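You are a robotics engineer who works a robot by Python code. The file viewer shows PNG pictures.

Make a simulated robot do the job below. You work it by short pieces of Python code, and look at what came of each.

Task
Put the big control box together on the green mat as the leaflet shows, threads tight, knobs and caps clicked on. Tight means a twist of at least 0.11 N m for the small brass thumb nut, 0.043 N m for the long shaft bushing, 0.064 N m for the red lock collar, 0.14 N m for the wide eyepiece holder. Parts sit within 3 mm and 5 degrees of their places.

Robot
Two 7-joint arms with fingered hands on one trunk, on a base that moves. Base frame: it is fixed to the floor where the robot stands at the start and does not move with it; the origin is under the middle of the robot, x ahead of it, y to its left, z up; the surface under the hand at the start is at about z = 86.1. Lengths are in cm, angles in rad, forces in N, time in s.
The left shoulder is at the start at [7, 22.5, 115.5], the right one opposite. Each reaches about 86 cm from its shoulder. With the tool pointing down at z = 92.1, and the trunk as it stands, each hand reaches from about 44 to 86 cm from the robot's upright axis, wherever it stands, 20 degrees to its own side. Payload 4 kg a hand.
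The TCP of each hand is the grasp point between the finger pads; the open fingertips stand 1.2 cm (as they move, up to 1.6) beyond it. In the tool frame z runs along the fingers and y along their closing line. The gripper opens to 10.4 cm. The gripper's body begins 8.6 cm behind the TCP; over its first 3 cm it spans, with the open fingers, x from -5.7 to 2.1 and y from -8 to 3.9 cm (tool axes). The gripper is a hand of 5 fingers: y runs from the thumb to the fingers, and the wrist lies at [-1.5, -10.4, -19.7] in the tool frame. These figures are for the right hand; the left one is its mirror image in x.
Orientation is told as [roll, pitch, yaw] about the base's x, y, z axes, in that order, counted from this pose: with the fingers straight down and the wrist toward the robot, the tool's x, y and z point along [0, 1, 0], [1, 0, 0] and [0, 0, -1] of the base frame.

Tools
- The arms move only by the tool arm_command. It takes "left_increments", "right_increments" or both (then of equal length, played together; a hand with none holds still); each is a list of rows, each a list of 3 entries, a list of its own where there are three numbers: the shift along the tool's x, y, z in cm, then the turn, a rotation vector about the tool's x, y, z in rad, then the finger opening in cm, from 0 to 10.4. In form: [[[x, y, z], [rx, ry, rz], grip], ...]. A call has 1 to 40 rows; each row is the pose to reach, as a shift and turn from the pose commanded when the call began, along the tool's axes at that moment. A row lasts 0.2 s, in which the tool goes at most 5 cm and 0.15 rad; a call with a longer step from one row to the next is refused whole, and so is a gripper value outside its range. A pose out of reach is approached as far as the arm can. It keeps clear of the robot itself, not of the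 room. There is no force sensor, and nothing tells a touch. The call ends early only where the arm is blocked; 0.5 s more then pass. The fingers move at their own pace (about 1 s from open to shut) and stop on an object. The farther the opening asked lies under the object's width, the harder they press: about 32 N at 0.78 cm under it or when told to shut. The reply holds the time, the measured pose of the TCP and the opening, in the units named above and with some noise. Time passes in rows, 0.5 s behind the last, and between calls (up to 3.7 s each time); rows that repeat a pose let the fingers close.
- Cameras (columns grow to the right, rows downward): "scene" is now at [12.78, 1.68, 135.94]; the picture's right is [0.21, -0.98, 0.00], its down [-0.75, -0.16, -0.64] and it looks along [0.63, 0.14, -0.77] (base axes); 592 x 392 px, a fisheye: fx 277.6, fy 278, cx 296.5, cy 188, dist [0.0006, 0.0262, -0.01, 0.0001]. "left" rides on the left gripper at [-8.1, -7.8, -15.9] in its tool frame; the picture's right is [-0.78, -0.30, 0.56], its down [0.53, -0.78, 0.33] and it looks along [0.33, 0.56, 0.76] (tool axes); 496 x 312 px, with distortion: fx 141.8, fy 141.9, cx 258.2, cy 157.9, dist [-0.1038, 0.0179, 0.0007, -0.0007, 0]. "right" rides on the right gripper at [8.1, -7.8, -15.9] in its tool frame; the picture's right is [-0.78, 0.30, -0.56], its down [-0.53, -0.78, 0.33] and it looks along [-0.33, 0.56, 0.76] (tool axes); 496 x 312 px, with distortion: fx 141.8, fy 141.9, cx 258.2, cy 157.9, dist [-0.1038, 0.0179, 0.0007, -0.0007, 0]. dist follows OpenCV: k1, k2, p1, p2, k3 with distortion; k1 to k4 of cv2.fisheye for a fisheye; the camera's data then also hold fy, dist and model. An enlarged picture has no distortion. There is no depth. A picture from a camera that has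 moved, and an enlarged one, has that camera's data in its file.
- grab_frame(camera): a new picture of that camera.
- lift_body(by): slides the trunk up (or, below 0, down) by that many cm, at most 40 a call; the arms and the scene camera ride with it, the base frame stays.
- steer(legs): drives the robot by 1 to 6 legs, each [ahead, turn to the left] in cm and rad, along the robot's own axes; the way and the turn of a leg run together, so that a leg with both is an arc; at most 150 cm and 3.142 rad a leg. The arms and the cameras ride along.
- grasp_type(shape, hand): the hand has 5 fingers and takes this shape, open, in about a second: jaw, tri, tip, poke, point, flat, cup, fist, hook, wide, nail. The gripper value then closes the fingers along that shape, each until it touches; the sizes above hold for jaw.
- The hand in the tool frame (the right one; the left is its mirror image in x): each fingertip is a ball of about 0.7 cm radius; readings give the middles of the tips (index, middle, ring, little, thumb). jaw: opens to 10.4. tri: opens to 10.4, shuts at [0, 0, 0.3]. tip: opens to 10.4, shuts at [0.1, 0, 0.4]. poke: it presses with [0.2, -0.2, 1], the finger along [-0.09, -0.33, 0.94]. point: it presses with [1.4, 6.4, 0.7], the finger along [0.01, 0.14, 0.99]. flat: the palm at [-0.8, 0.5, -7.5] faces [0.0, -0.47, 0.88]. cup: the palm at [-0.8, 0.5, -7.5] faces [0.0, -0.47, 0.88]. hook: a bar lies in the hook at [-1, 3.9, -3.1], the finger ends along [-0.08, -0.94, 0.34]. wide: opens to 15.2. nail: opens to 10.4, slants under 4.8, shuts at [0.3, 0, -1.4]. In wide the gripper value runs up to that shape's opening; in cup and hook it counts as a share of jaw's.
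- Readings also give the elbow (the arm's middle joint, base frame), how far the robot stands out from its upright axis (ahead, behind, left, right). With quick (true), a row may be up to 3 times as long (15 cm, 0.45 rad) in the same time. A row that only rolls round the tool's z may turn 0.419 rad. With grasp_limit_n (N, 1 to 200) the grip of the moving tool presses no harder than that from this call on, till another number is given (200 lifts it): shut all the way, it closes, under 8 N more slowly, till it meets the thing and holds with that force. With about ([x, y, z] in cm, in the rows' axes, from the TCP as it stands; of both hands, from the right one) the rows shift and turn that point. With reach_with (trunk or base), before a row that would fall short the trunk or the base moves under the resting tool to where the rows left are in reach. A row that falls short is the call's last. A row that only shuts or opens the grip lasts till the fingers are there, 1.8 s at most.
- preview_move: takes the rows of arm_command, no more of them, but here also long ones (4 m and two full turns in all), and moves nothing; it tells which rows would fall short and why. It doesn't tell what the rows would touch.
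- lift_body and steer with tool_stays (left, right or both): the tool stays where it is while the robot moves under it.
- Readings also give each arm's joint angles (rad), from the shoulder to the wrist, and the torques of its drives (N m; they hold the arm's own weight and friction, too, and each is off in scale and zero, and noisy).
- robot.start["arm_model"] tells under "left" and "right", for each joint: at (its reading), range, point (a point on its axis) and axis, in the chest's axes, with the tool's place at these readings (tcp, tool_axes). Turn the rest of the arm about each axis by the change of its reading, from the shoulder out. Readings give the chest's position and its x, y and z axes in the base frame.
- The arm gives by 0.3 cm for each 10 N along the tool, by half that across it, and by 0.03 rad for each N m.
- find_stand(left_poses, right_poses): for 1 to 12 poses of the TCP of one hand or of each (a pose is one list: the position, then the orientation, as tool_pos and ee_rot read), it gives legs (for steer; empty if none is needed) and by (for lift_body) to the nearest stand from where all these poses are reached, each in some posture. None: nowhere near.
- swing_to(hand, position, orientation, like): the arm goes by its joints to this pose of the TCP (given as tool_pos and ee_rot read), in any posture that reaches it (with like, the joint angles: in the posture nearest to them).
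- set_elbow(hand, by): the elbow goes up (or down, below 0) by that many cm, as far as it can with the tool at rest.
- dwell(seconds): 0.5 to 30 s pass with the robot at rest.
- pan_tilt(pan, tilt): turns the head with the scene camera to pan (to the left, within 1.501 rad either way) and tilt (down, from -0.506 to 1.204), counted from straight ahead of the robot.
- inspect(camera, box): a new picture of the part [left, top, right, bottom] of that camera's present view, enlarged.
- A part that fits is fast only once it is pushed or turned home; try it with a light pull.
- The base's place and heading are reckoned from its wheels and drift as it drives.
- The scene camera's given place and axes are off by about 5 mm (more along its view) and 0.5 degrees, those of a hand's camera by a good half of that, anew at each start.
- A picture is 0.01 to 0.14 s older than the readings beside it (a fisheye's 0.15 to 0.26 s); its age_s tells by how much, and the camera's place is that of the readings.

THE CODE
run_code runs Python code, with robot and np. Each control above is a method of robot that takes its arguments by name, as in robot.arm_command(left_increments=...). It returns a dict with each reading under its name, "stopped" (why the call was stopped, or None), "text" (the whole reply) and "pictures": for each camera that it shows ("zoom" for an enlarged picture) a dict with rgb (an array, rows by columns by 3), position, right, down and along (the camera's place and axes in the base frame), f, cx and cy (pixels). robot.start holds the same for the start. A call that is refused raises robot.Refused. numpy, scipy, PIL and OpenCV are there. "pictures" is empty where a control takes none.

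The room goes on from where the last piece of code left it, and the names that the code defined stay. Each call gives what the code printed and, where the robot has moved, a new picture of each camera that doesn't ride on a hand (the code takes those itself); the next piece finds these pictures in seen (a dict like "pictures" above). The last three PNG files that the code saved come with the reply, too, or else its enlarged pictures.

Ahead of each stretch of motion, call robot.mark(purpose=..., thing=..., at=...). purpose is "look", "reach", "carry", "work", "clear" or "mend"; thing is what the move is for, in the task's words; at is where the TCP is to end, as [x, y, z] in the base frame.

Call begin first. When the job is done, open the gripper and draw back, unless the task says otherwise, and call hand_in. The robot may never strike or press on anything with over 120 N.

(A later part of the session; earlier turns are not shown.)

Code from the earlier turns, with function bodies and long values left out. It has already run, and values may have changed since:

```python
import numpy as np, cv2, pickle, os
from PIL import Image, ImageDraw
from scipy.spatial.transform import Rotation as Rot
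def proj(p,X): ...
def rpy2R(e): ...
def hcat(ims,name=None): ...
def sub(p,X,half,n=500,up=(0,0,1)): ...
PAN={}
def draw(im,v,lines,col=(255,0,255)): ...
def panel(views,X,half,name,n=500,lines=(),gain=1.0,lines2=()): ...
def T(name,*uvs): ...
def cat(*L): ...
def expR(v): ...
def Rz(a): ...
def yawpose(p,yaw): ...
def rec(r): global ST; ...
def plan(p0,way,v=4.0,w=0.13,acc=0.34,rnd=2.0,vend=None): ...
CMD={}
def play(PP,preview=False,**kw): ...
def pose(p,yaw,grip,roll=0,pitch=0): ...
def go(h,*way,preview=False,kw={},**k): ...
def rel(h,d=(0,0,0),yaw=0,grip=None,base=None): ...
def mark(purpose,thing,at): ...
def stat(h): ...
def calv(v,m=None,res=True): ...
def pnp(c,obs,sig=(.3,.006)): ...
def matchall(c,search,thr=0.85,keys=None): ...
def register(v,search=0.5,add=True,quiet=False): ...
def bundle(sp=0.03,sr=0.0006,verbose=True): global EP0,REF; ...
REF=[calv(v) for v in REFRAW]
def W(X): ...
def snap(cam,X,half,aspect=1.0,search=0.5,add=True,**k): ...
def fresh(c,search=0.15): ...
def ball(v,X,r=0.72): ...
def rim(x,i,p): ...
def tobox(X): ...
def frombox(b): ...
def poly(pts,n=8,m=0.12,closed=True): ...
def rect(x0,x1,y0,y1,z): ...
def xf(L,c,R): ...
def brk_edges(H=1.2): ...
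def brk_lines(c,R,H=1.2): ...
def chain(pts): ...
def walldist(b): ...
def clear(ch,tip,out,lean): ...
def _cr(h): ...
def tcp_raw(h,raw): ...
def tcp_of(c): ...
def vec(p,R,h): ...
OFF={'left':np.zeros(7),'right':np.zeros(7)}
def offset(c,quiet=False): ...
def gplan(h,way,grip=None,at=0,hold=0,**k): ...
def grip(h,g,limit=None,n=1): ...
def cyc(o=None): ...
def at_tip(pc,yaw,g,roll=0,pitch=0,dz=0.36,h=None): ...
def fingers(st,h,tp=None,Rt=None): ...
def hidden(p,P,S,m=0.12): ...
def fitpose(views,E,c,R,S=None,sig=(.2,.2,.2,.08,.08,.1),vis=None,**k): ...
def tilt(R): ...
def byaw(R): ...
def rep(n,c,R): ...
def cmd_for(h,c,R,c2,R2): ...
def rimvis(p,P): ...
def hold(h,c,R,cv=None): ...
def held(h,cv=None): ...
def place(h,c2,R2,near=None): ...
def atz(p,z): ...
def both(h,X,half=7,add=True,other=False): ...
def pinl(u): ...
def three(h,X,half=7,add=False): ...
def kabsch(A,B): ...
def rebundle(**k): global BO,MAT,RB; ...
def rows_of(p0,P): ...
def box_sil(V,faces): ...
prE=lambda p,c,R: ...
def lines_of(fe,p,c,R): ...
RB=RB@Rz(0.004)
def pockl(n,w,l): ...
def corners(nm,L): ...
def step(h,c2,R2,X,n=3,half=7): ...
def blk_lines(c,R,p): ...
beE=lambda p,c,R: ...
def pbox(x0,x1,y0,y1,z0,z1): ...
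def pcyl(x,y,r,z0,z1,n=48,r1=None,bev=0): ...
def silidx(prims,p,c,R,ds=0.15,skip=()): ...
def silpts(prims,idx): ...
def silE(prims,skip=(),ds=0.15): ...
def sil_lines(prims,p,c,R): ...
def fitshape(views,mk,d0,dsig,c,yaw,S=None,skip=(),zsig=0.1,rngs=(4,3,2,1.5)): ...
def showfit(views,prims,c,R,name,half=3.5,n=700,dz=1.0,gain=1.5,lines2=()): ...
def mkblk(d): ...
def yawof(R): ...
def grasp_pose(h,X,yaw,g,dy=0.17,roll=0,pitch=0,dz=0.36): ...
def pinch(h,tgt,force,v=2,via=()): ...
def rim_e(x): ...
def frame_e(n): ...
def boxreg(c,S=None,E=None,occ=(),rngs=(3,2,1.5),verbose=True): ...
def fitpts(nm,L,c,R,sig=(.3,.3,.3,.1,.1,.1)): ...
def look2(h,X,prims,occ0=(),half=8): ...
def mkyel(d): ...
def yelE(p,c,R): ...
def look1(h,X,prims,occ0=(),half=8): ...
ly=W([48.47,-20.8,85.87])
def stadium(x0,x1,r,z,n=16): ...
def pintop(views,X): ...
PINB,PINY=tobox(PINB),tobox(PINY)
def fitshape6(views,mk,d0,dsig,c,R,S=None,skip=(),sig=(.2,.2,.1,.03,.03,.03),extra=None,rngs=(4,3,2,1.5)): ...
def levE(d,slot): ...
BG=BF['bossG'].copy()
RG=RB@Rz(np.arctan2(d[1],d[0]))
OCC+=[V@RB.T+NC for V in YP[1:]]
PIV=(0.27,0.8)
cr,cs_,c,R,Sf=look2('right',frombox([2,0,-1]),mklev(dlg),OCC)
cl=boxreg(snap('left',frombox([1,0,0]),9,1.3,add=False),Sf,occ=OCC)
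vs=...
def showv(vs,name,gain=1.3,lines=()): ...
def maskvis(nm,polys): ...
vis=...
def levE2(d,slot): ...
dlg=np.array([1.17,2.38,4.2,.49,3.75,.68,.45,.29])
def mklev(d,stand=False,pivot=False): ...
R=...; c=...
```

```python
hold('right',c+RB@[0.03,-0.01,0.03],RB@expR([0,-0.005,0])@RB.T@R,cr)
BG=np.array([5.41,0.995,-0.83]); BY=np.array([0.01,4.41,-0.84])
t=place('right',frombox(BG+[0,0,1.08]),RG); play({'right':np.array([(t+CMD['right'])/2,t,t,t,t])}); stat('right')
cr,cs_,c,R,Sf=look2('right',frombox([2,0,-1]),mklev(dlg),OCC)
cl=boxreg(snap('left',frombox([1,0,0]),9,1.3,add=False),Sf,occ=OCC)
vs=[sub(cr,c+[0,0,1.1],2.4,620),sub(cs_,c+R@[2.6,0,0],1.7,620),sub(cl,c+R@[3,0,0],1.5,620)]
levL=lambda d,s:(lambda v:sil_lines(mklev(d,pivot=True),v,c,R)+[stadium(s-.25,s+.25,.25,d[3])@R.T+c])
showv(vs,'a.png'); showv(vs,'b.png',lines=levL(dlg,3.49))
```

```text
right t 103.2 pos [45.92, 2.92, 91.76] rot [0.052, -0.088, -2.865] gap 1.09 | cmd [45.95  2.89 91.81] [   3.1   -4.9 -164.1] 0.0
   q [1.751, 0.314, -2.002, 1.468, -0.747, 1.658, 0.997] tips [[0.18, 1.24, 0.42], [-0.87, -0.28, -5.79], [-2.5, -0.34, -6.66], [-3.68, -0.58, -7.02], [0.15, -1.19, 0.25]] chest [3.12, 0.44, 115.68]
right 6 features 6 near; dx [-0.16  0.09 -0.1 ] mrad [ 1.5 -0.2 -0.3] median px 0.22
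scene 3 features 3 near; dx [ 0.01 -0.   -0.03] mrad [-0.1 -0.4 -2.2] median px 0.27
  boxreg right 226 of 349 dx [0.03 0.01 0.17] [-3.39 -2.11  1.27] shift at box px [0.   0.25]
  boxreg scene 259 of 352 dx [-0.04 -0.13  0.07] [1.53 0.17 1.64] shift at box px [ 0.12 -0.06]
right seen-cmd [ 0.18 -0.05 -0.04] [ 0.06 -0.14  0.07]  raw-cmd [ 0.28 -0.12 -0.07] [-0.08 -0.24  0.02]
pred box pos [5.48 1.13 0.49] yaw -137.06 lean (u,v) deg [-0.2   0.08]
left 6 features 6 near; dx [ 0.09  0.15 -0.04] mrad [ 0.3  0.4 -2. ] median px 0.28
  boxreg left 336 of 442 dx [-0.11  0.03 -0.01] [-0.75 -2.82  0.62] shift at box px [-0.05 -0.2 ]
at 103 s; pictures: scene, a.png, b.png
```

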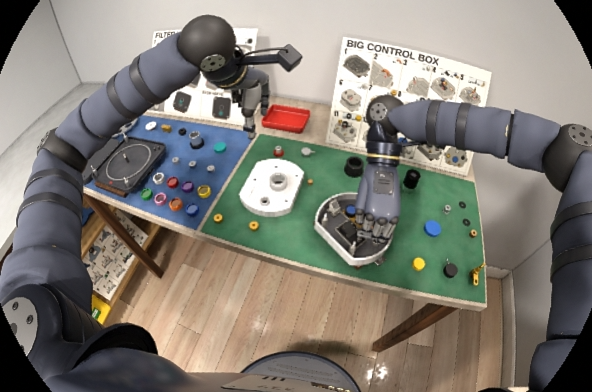

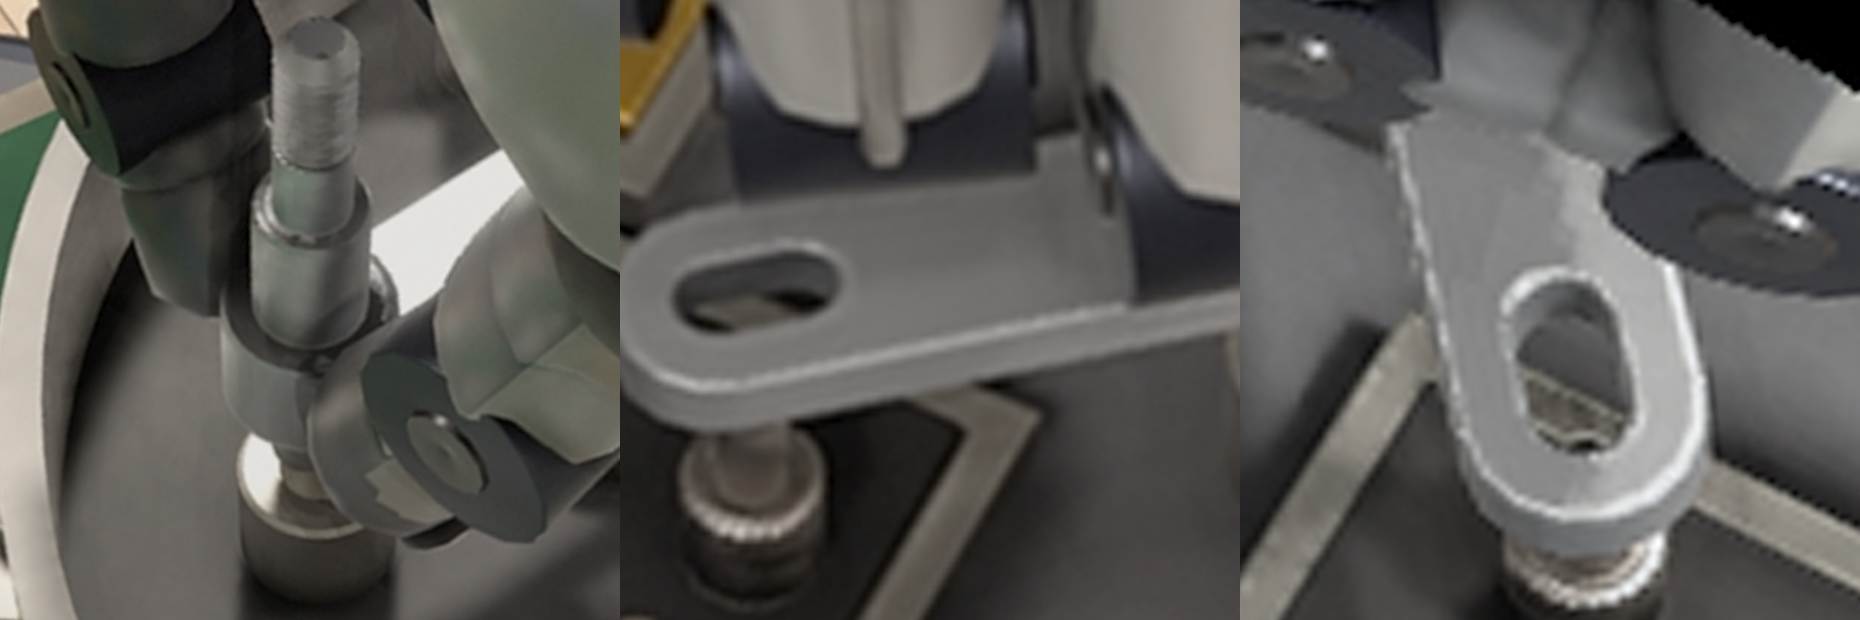

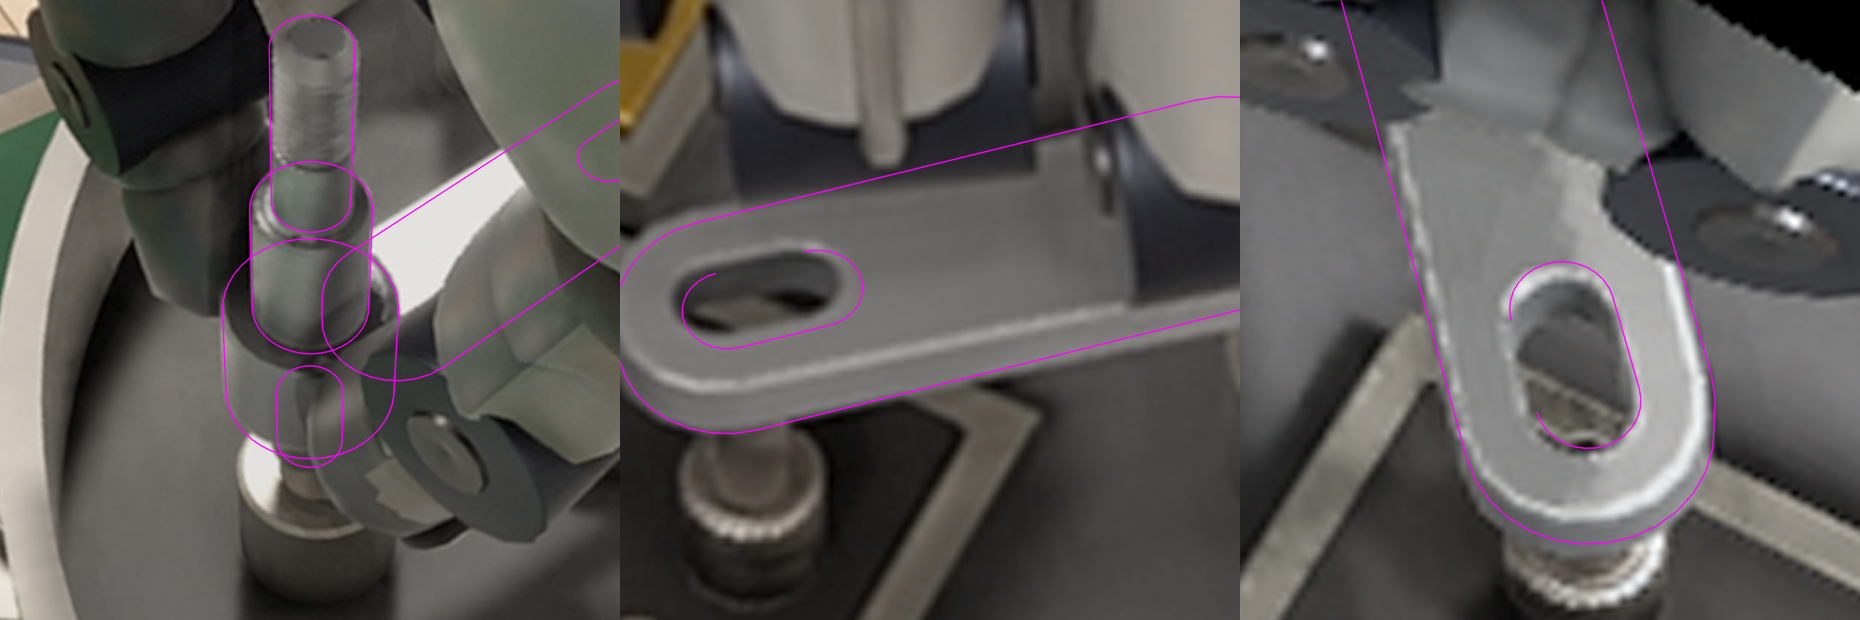

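```python
c,R=fitpts('a',[((0,0,dlg[2]),(316,37)),((0,0,dlg[1]),(311,205)),((0,0,dlg[0]),(307,313)),((3.49,0,dlg[3]),(756,287)),((3.49,0,dlg[3]),(1570,362))],c,R); rep('pts',c,R)
print('pivot end',tobox(c+R@[0,0,-.8]),'slot',tobox(c+R@[3.5,0,.2]),BG,PINB)
hold('right',c,R,cr)
t=place('right',frombox(BG+[0,0,0.9]),RG); play({'right':np.array([t,t,t,t])})
cr,c,R,Sf=look1('right',frombox([2,0,-1]),mklev(dlg),OCC)
print('pivot end',tobox(c+R@[0,0,-.8]),'slot',tobox(c+R@[3.5,0,.2]),BG,PINB)
cs_=boxreg(snap('scene',frombox([1,0,0]),9,1.3,add=False),Sf,occ=OCC)
vs=[sub(cr,c+[0,0,1.1],2.4,700),sub(cs_,c+R@[2.6,0,0],1.7,700)]; showv(vs,'b.png',lines=levL(dlg,3.49))
```

```text
res mm [0.3 0.2 0.8 0.5 0.3]
pts box pos [5.46 1.1  0.46] yaw -138.04 lean (u,v) deg [-0.02  0.4 ]
pivot end [ 5.46  1.1  -0.34] slot [ 2.86 -1.23  0.67] [ 5.41  0.99 -0.83] [ 2.83 -1.38  0.06]
right 6 features 6 near; dx [-0.15  0.06 -0.21] mrad [ 1.8  0.3 -0.6] median px 0.22
  boxreg right 217 of 347 dx [ 0.03 -0.    0.13] [-2.06 -1.18  0.94] shift at box px [0.02 0.21]
right seen-cmd [ 0.25 -0.01 -0.09] [ 0.03 -0.12  0.01]  raw-cmd [ 0.36 -0.06  0.  ] [ 0.   -0.16 -0.01]
pred box pos [5.34 1.05 0.02] yaw -137.22 lean (u,v) deg [ 0.04 -0.  ]
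pivot end [ 5.34  1.05 -0.78] slot [ 2.77 -1.33  0.22] [ 5.41  0.99 -0.83] [ 2.83 -1.38  0.06]
too few 2
  boxreg scene 262 of 359 dx [ 0.01 -0.05  0.03] [ 0.04  0.37 -1.13] shift at box px [-2.39  0.24]
at 104 s; pictures: scene, b.png
```

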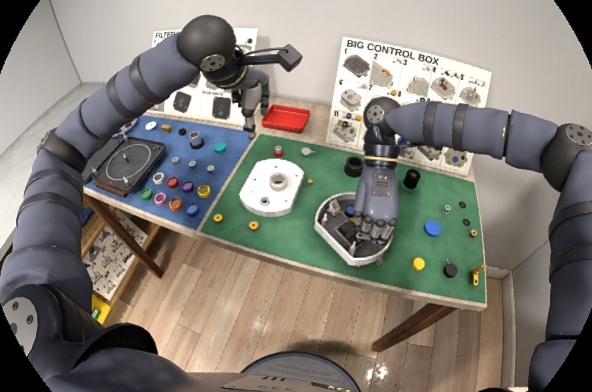

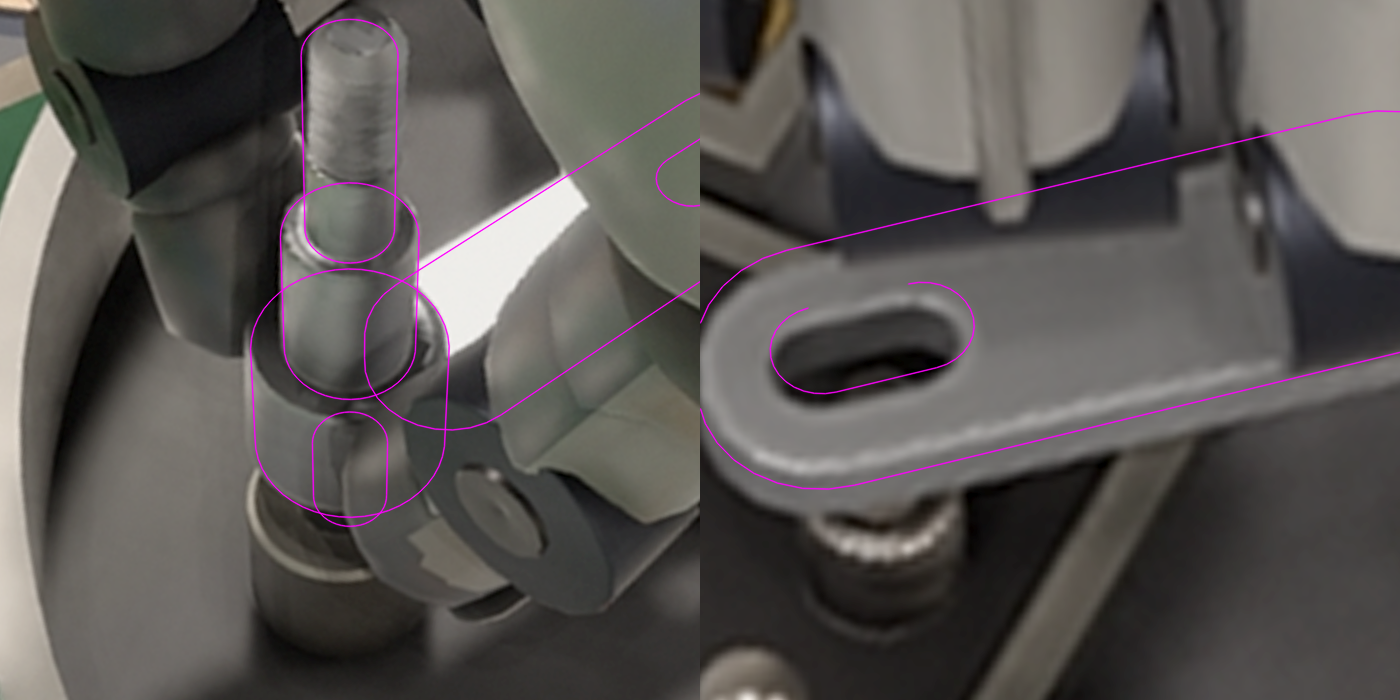

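```python
t=rel('right',RB@[0.04,0,-0.38]); play({'right':np.array([(t+CMD['right'])/2,t,t,t,t])}); stat('right')
cr,cs_,c,R,Sf=look2('right',frombox([2,0,-1]),mklev(dlg),OCC)
cl=boxreg(snap('left',frombox([1,0,0]),9,1.3,add=False),Sf,occ=OCC)
vs=[sub(cr,c+[0,0,1.1],2.4,620),sub(cs_,c+R@[2.6,0,0],1.7,620),sub(cl,c+R@[3,0,0],1.5,620)]
showv(vs,'b.png',lines=levL(dlg,3.49))
```

```text
right t 105.2 pos [45.86, 2.95, 90.9] rot [0.057, -0.082, -2.85] gap 1.09 | cmd [45.85  2.95 91.04] [   3.4   -4.6 -163.3] 0.0
   q [1.742, 0.307, -2.007, 1.471, -0.764, 1.649, 0.99] tips [[0.18, 1.24, 0.42], [-0.87, -0.28, -5.79], [-2.5, -0.34, -6.66], [-3.68, -0.58, -7.02], [0.15, -1.19, 0.25]] chest [3.14, 0.46, 115.68]
right 6 features 6 near; dx [-0.27  0.06 -0.09] mrad [-0.4 -0.3 -0.7] median px 0.25
too few 2
  boxreg right 214 of 339 dx [0.05 0.01 0.12] [-2.74 -0.34  0.89] shift at box px [-0.1   0.11]
  boxreg scene 256 of 352 dx [ 0.02 -0.19  0.06] [ 2.44  0.63 -0.31] shift at box px [-2.52  0.57]
right seen-cmd [ 0.24 -0.09 -0.03] [ 0.05 -0.1  -0.  ]  raw-cmd [ 0.46 -0.11 -0.04] [-0.14 -0.08  0.  ]
pred box pos [ 5.46  1.07 -0.3 ] yaw -137.23 lean (u,v) deg [ 0.04 -0.02]
left 6 features 6 near; dx [ 0.06  0.15 -0.03] mrad [ 0.2 -0.  -2. ] median px 0.3
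  boxreg left 327 of 433 dx [-0.1  -0.   -0.01] [ 0.27 -2.77  0.67] shift at box px [-0.05 -0.23]
at 105 s; pictures: scene, b.png
```

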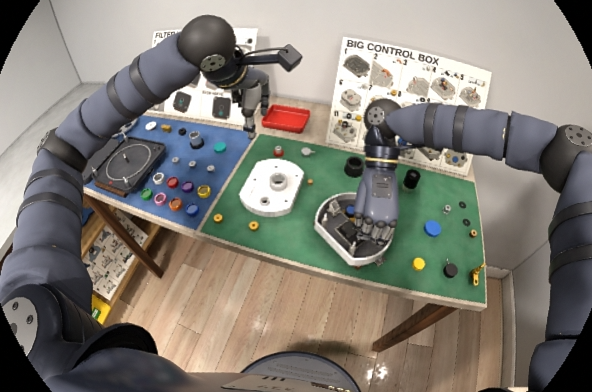

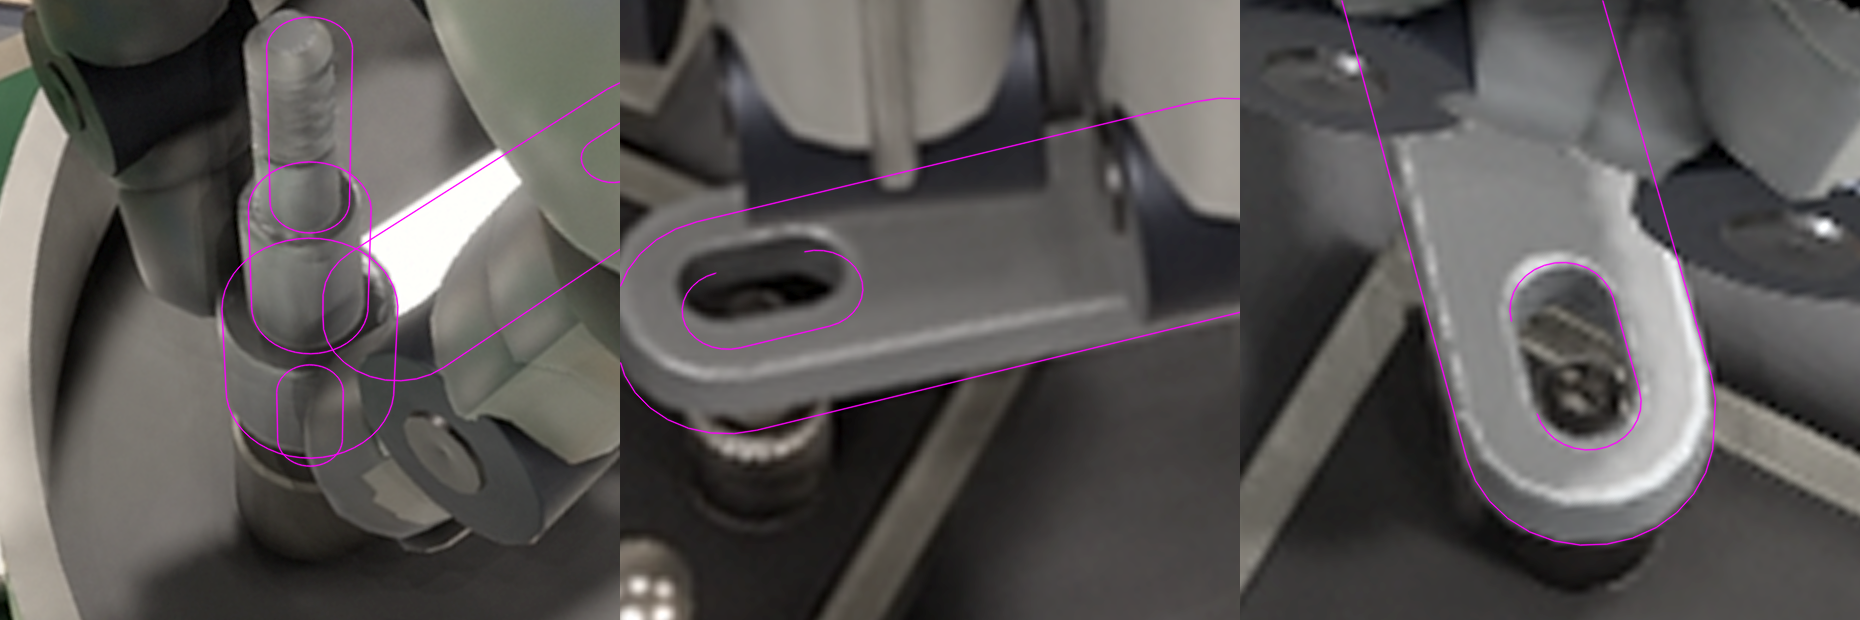

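```python
c2,R2=fitpts('b',[((0,0,dlg[2]),(288,33)),((0,0,dlg[1]),(299,203)),((0,0,dlg[0]),(301,311)),((3.49,0,dlg[3]),(762,273)),((3.49,0,dlg[3]),(1568,345))],c,R); rep('pts',c2,R2)
print('pivot end',tobox(c2+R2@[0,0,-.8]),'slot bottom',tobox(c2+R2@[3.5,0,.19]),BG,PINB)
print('pin seen',tobox(T('b',(765,303),(1585,390))[0]))
```

```text
res mm [0.2 0.2 0.7 0.5 0.3]
pts box pos [ 5.43  1.09 -0.28] yaw -137.92 lean (u,v) deg [ 2.61 -0.27]
pivot end [ 5.39  1.09 -1.08] slot bottom [ 2.84 -1.26  0.02] [ 5.41  0.99 -0.83] [ 2.83 -1.38  0.06]
pin seen [ 2.83 -1.35  0.1 ]
at 105 s; pictures: none, as the robot has not moved
```

```python
t1=rel('right',RB@[-0.04,-0.06,-0.08]); t=rel('right',RB@[-0.04,-0.06,-0.5]); play({'right':np.array([t1,(t+t1)/2,t,t,t,t])}); stat('right')
cr,cs_,c,R,Sf=look2('right',frombox([2,0,-1]),mklev(dlg),OCC)
cl=boxreg(snap('left',frombox([1,0,0]),9,1.3,add=False),Sf,occ=OCC)
vs=[sub(cr,c+[0,0,1.1],2.4,620),sub(cs_,c+R@[2.6,0,0],1.7,620),sub(cl,c+R@[3,0,0],1.5,620)]
showv(vs,'b.png',lines=levL(dlg,3.49))
```

```text
right t 106.5 pos [45.96, 3.0, 90.51] rot [0.057, -0.082, -2.85] gap 1.09 | cmd [45.81  3.01 90.54] [   3.4   -4.6 -163.3] 0.0
   q [1.733, 0.304, -2.011, 1.466, -0.77, 1.644, 0.988] tips [[0.22, 1.09, 0.38], [-0.87, -0.28, -5.79], [-2.5, -0.34, -6.66], [-3.68, -0.58, -7.02], [0.15, -1.19, 0.25]] chest [3.14, 0.45, 115.68]
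right 6 features 6 near; dx [-0.19  0.13 -0.04] mrad [ 0.8 -0.3  0.1] median px 0.34
too few 2
  boxreg right 216 of 338 dx [ 0.03 -0.02  0.1 ] [-1.44 -0.96  0.32] shift at box px [-0.12  0.07]
  boxreg scene 250 of 348 dx [ 0.01 -0.16  0.05] [ 1.96  0.3  -0.46] shift at box px [-2.39  0.85]
right seen-cmd [ 0.24 -0.05 -0.03] [ 0.02 -0.09 -0.02]  raw-cmd [ 0.38 -0.15 -0.08] [-0.04 -0.15 -0.04]
pred box pos [ 5.38  0.99 -0.8 ] yaw -137.25 lean (u,v) deg [ 0.07 -0.01]
left 6 features 6 near; dx [ 0.06  0.16 -0.03] mrad [ 0.2 -0.1 -2. ] median px 0.28
  boxreg left 323 of 427 dx [-0.08 -0.01  0.  ] [ 0.55 -2.07  0.59] shift at box px [-0.06 -0.23]
at 107 s; pictures: scene, b.png
```

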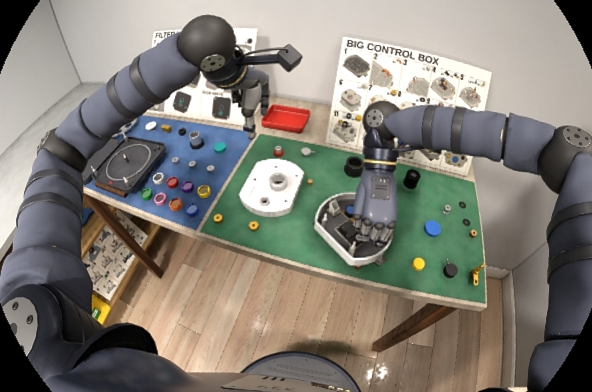

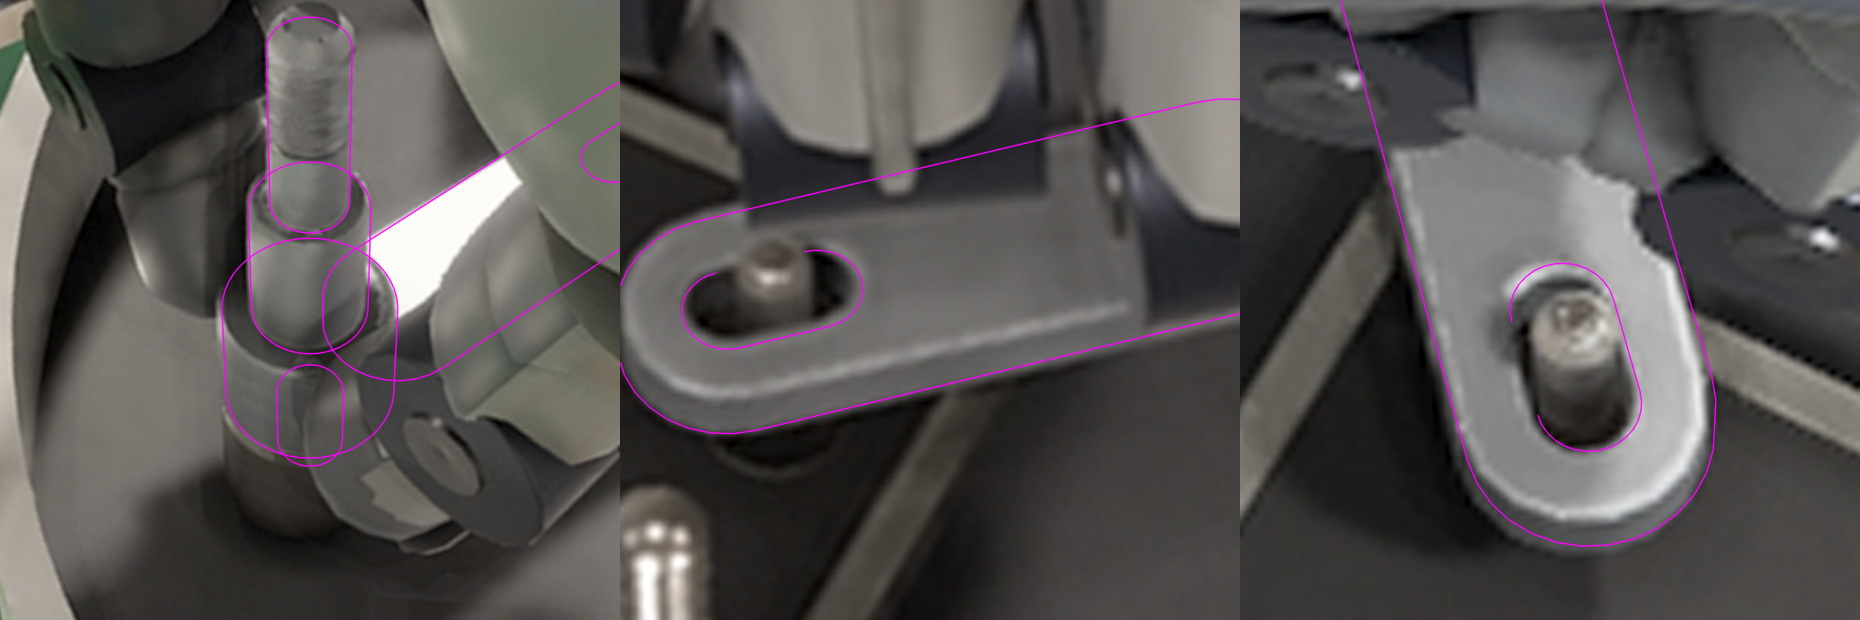

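```python
a=rel('right',(0,0,-0.04)); P=np.array([a,a]); P[1,6]=1.9
play({'right':P})
dly=dlg.copy(); dly[4]=2.66
c,R=fitpose(REF[::2]+[snap('scene',ly,9,1.3,add=False)],silE(mklev(dly,True)),ly+[0,0,1.22],Rz(np.radians(189.9)),sig=(.1,.1,.03,.02,.02,.03),rngs=(3,2,1.5)); print(c,np.degrees(Rot.from_matrix(R).as_euler('xyz'))); LY=(c,R)
OFF['right'][:6]=[0.22,-0.12,-0.08,0,0,-0.003]
tgt=grasp_pose('right',c+R@[0,0,0.85],yawof(R)%360+90-360,2.3,roll=8,dy=0.12)
mark('clear','grey lever',rel('right',(0,0,5)))
P=gplan('right',[rel('right',(0,0,6.5)),atz(tgt,96),tgt],2.3,at=4,v=3.2,rnd=2,w=0.145,hold=2); print(len(P),play({'right':P},preview=True))
mark('reach','brass lever',tgt)
play({'right':P}); stat('right')
cr=snap('right',[48,-16,88],14,1.3,add=False); offset(cr); cs_=snap('scene',[48,-8,89],15,1.5,add=False)
tp,Rt=tcp_of(cr); tr=tp+np.array(ST['right_fingertips'])@Rt.T; Sf=fingers(ST,'right',tp,Rt)
panel([cr,cs_],c+[0,0,1.5],3.6,'a.png',780,lines=[ball(cr,t) for t in tr[[0,4]]],gain=1.4);
```

```text
too few 1
  fit: [('49/90', 0.45), ('32/75', 0.37), ('44/78', 0.5)]
[ 48.96 -20.78  87.1 ] [  -0.53   -0.62 -171.43]
18 every row is in reach
right fingertips at the last pose, as now bent (base frame): [[49.0, -22.5, 88.0], [47.1, -20.7, 93.4], [45.3, -20.7, 93.9], [44.1, -20.6, 94.3], [48.5, -19.1, 88.1]]
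right t 111.7 pos [48.51, -20.8, 88.47] rot [0.138, 0.002, -1.417] gap 2.38 | cmd [ 48.67 -20.8   88.38] [  8.    0.  -81.3] 2.3
   q [1.941, 0.929, -2.3, 2.314, -1.887, 1.74, -0.051] tips [[-0.07, 1.77, 0.37], [-0.93, -0.33, -4.74], [-2.46, -0.74, -5.65], [-3.61, -0.74, -6.14], [-0.05, -1.88, 0.26]] chest [3.03, 0.45, 115.51]
too few 0
right seen-cmd [ 0.07  0.02 -0.02] [-0.21  0.24 -0.01]  raw-cmd [ 0.07  0.02 -0.02] [-0.21  0.24 -0.01]
scene 8 features 7 near; dx [-0.03 -0.23  0.06] mrad [ 1.7  0.1 -0.1] median px 0.19
at 112 s; pictures: scene, a.png
```

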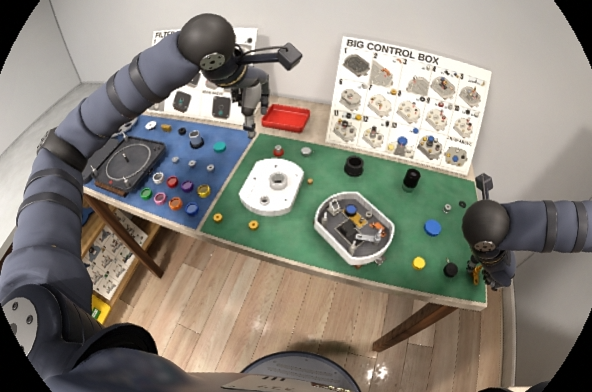

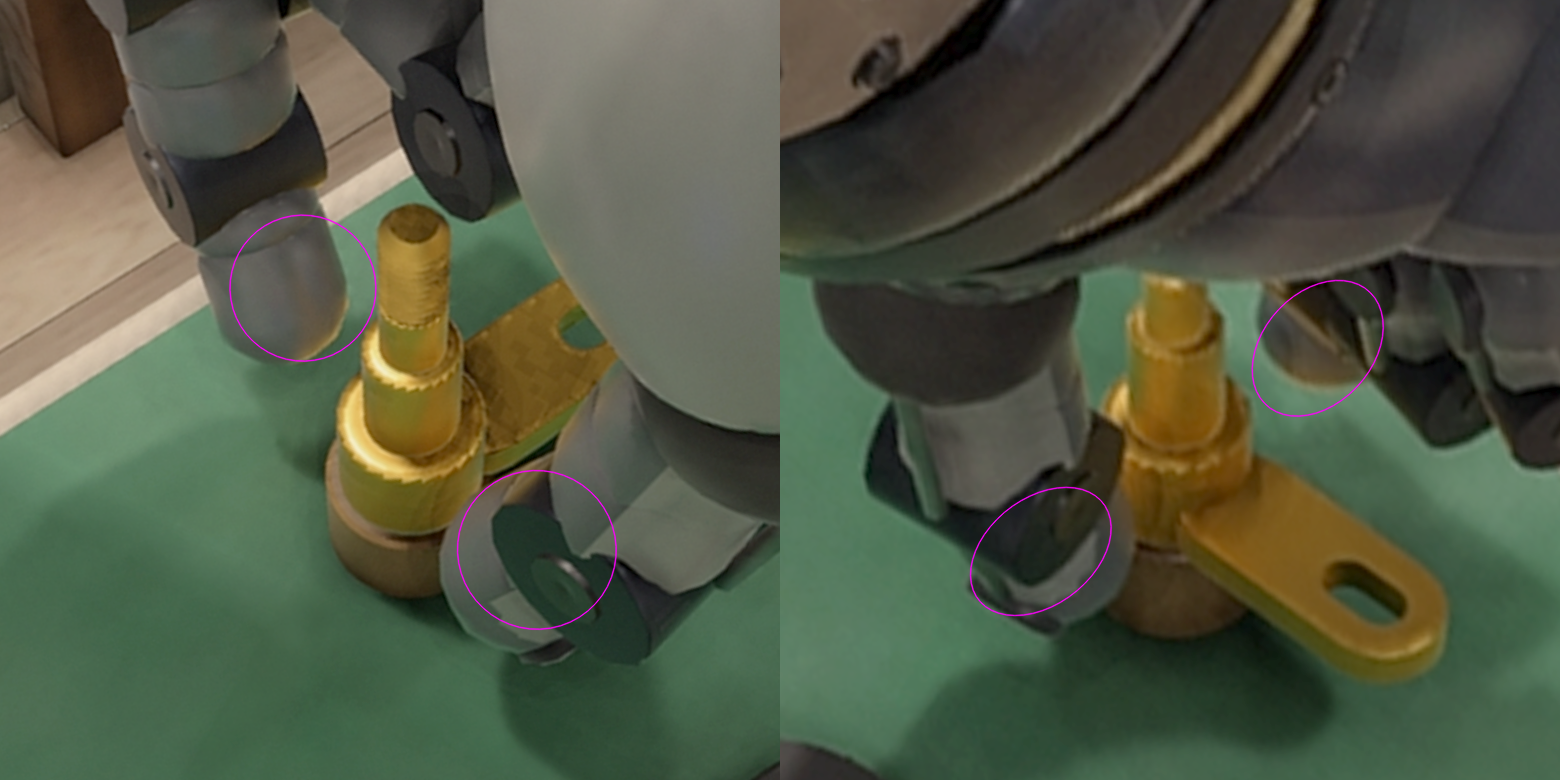

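View /workdir/runs/start0/a.png

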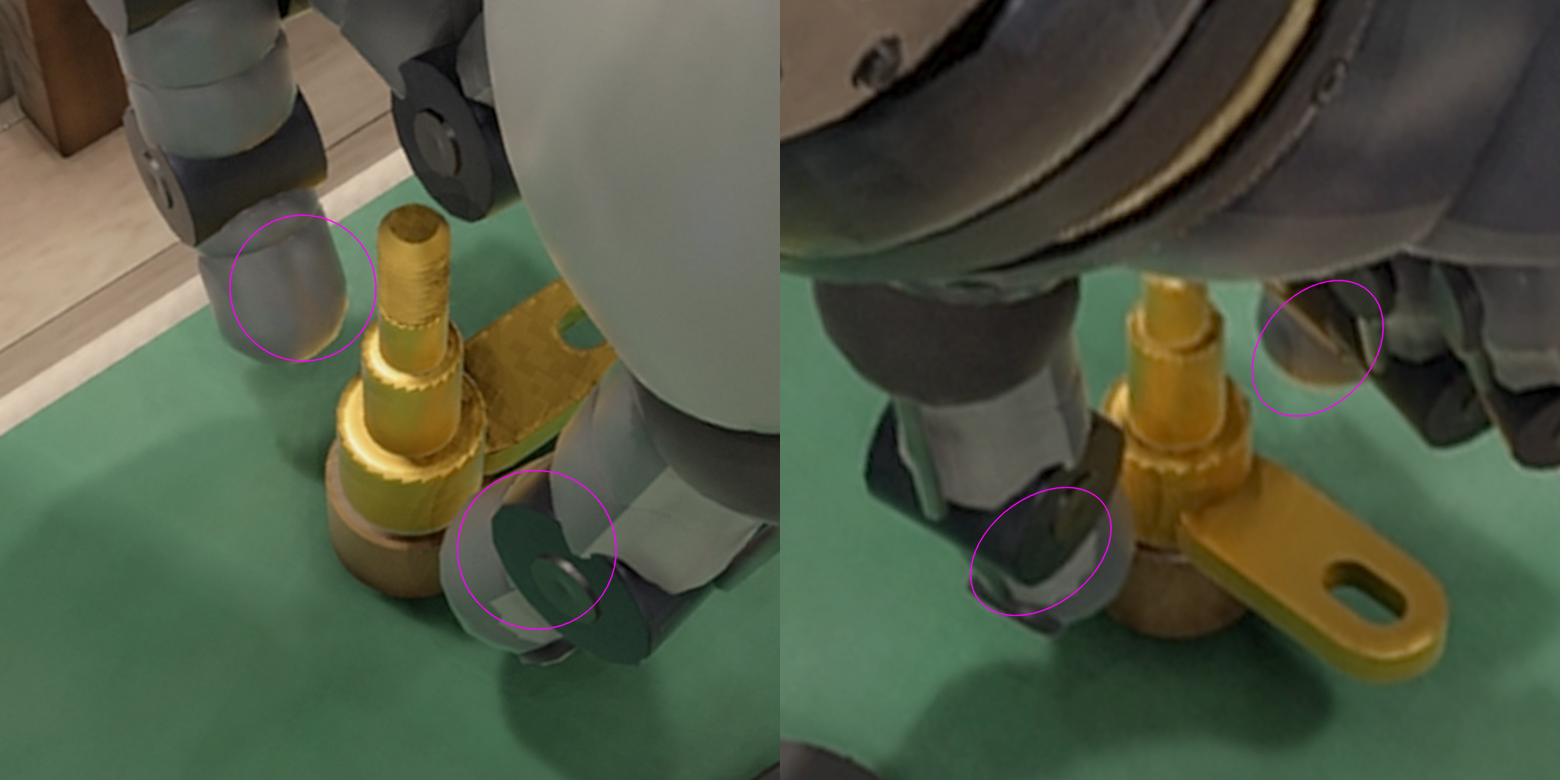

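```python
import inspect as _i
h1,h2,h3,za=dly[:4]
c0=np.array([48.85,-20.73,87.35]); R0=Rz(np.radians(189))
Lp=[((0,0,h3),(414,224)),((0,0,h2),(413,352)),((0,0,h1),(411,427)),((0,0,h2),(1176,325)),((0,0,h1),(1177,420)),((2.42,0,za),(1367,590))]
c,R=fitpts('a',Lp,c0,R0,sig=(.4,.4,.4,.02,.02,.1))
print(c,np.degrees(np.arctan2(R[1,0],R[0,0])),np.degrees(R[:2,2]))
print('tp',tp,'hub in tool',Rt.T@(c+R@[0,0,.85]-tp))
print('tips',ST['right_fingertips'], 'OFF',OFF['right'])
hcat([panel([v],c+[0,0,1.5],3.5,None,780,lines=sil_lines(mklev(dly),v,c,R),gain=1.3) for v in (cr,cs_)],'b.png')
```

```text
res mm [0.2 0.9 1.5 1.6 1.3 0.6]
[ 48.88 -20.63  87.15] -164.05522425377114 [-0.76 -0.24]
tp [ 48.75 -20.78  88.36] hub in tool [ 0.09 -0.13  0.38]
tips [[-0.07, 1.77, 0.37], [-0.93, -0.33, -4.74], [-2.46, -0.74, -5.65], [-3.61, -0.74, -6.14], [-0.05, -1.88, 0.26]] OFF [ 0.07  0.02 -0.02 -0.    0.   -0.    0.  ]
at 112 s; pictures: b.png
```

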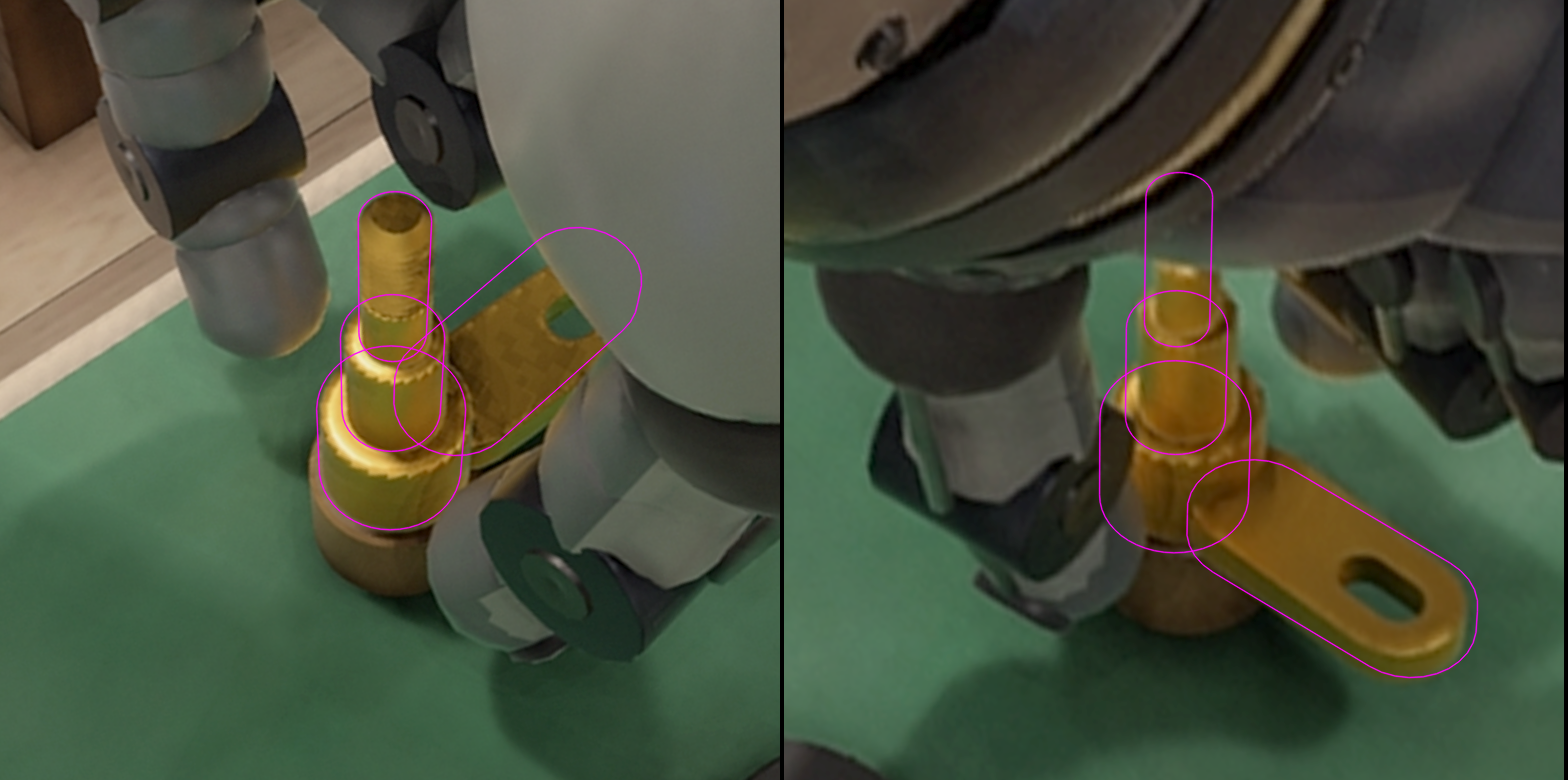

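```python
h='right'
t=CMD[h].copy(); t[:3]+=Rt@np.array([0.06,-0.03,-0.12])
mark('reach','brass lever',t)
P=np.array([t,t]); P[-1,6]=0
play({h:P},grasp_limit_n=7); stat(h)
cr=snap('right',c+[0,0,1.5],6,1.2,add=False); cs_=snap('scene',c+[0,0,1.5],8,1.3,add=False)
tp,Rt=tcp_of(cr); print(tp)
panel([cr,cs_],c+[0,0,1.5],3.5,'a.png',780,gain=1.3);
```

```text
right t 113.4 pos [48.66, -20.66, 88.24] rot [0.138, 0.002, -1.417] gap 0.56 | cmd [ 48.71 -20.76  88.51] [  8.    0.  -81.3] 0.0
   q [1.937, 0.923, -2.297, 2.309, -1.885, 1.737, -0.047] tips [[0.09, 1.13, 0.53], [-0.85, -0.37, -5.29], [-2.45, -0.76, -6.0], [-3.69, -0.65, -6.62], [-0.02, -1.41, 0.4]] chest [3.01, 0.43, 115.52]
too few 0
too few 1
[ 46.45 -22.63 120.17]
at 113 s; pictures: scene, a.png
```

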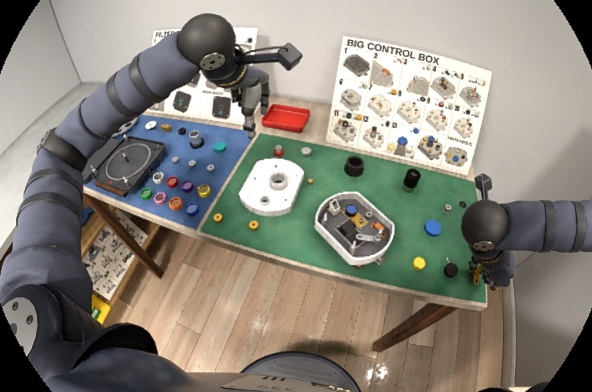

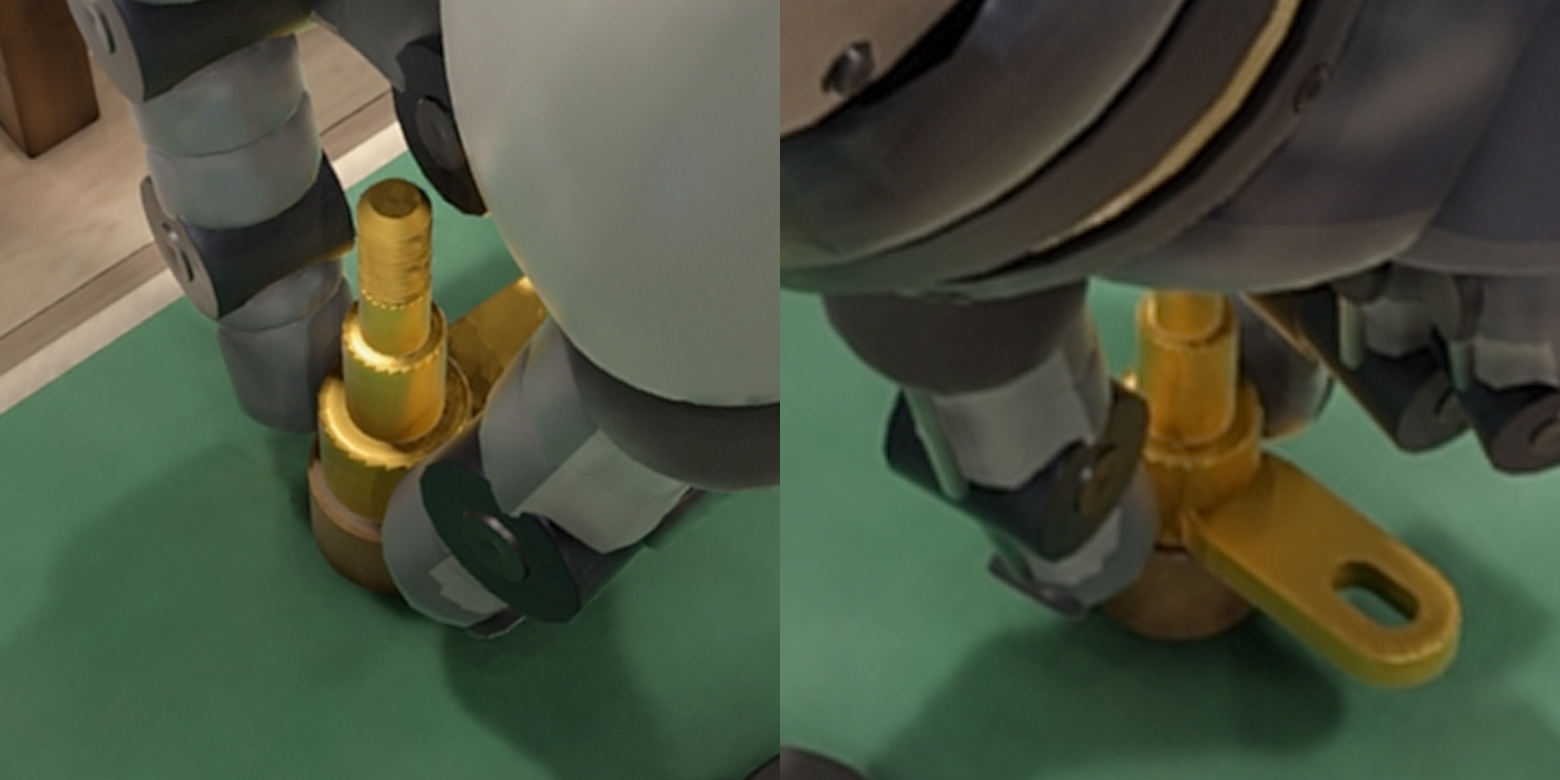

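```python
p0=pose([48.67,-20.8,88.38],-81.3,2.3,8)
p0[:3]=CMD['right'][:3]-(rpy2R(CMD['right'][3:6])@R0.T@np.array([[0,1,0],[1,0,0],[0,0,-1.]]).T)@np.array([0.06,-0.03,-0.12])
Rw=rpy2R(CMD['right'][3:6]); s=Rw.T@(CMD['right'][:3]-p0[:3])
R0=np.array([[0,1,0],[1,0,0],[0,0,-1]],float).T
def rpy2R(e,_R=R0.copy()): return Rot.from_euler('xyz',e).as_matrix()@_R
def R2rpy(R,_R=R0.copy()): return Rot.from_matrix(R@_R.T).as_euler('xyz')
CMD['right'][:3]=p0[:3]+rpy2R(CMD['right'][3:6])@s
print(p0[:3],s,CMD['right'])
tp,Rt=tcp_of(cr); print(tp)
c,R=fitpts('a',[((0,0,h3),(395,198)),((0,0,h2),(395,335)),((0,0,h1),(394,410)),((0,0,h2),(1186,315)),((0,0,h1),(1188,420)),((2.42,0,za),(1377,595))],c,R,sig=(.3,.3,.3,.03,.03,.1))
print(c,np.degrees(np.arctan2(R[1,0],R[0,0])),np.degrees(R[:2,2]),'hub bottom in tool',Rt.T@(c-tp))
hold('right',c,R,cr)
up=rel('right',(0,0,3.0)); mark('carry','brass lever',up)
play({'right':gplan('right',[up],v=1.2,hold=1)}); stat('right')
cr=snap('right',c+[0,0,2.5],7,1.2,add=False); cs_=snap('scene',c+[0,0,2.5],8,1.3,add=False)
panel([cr,cs_],c+[0,0,2.5],5,'a.png',780,gain=1.3);
```

```text
[ 48.67 -20.8   88.38] [ 0.02 -0.06  0.12] [ 48.7  -20.73  88.26   0.14   0.    -1.42   0.  ]
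[ 48.85 -20.64  88.41]
  res mm [0.2 0.7 0.8 1.1 1.1 0.7]
[ 48.85 -20.63  87.14] -166.4957706595692 [-1.   -1.67] hub bottom in tool [-0.17 -0.    1.25]
right t 115.1 pos [48.74, -20.78, 91.42] rot [0.138, 0.002, -1.419] gap 0.88 | cmd [ 48.7  -20.73  91.26] [  8.    0.  -81.3] 0.0
   q [2.007, 0.953, -2.258, 2.33, -1.819, 1.787, -0.094] tips [[0.06, 1.09, 0.34], [-0.89, -0.31, -5.83], [-2.48, -0.42, -6.48], [-3.66, -0.57, -7.03], [0.02, -1.27, 0.35]] chest [3.03, 0.41, 115.51]
too few 0
too few 1
at 115 s; pictures: scene, a.png
```

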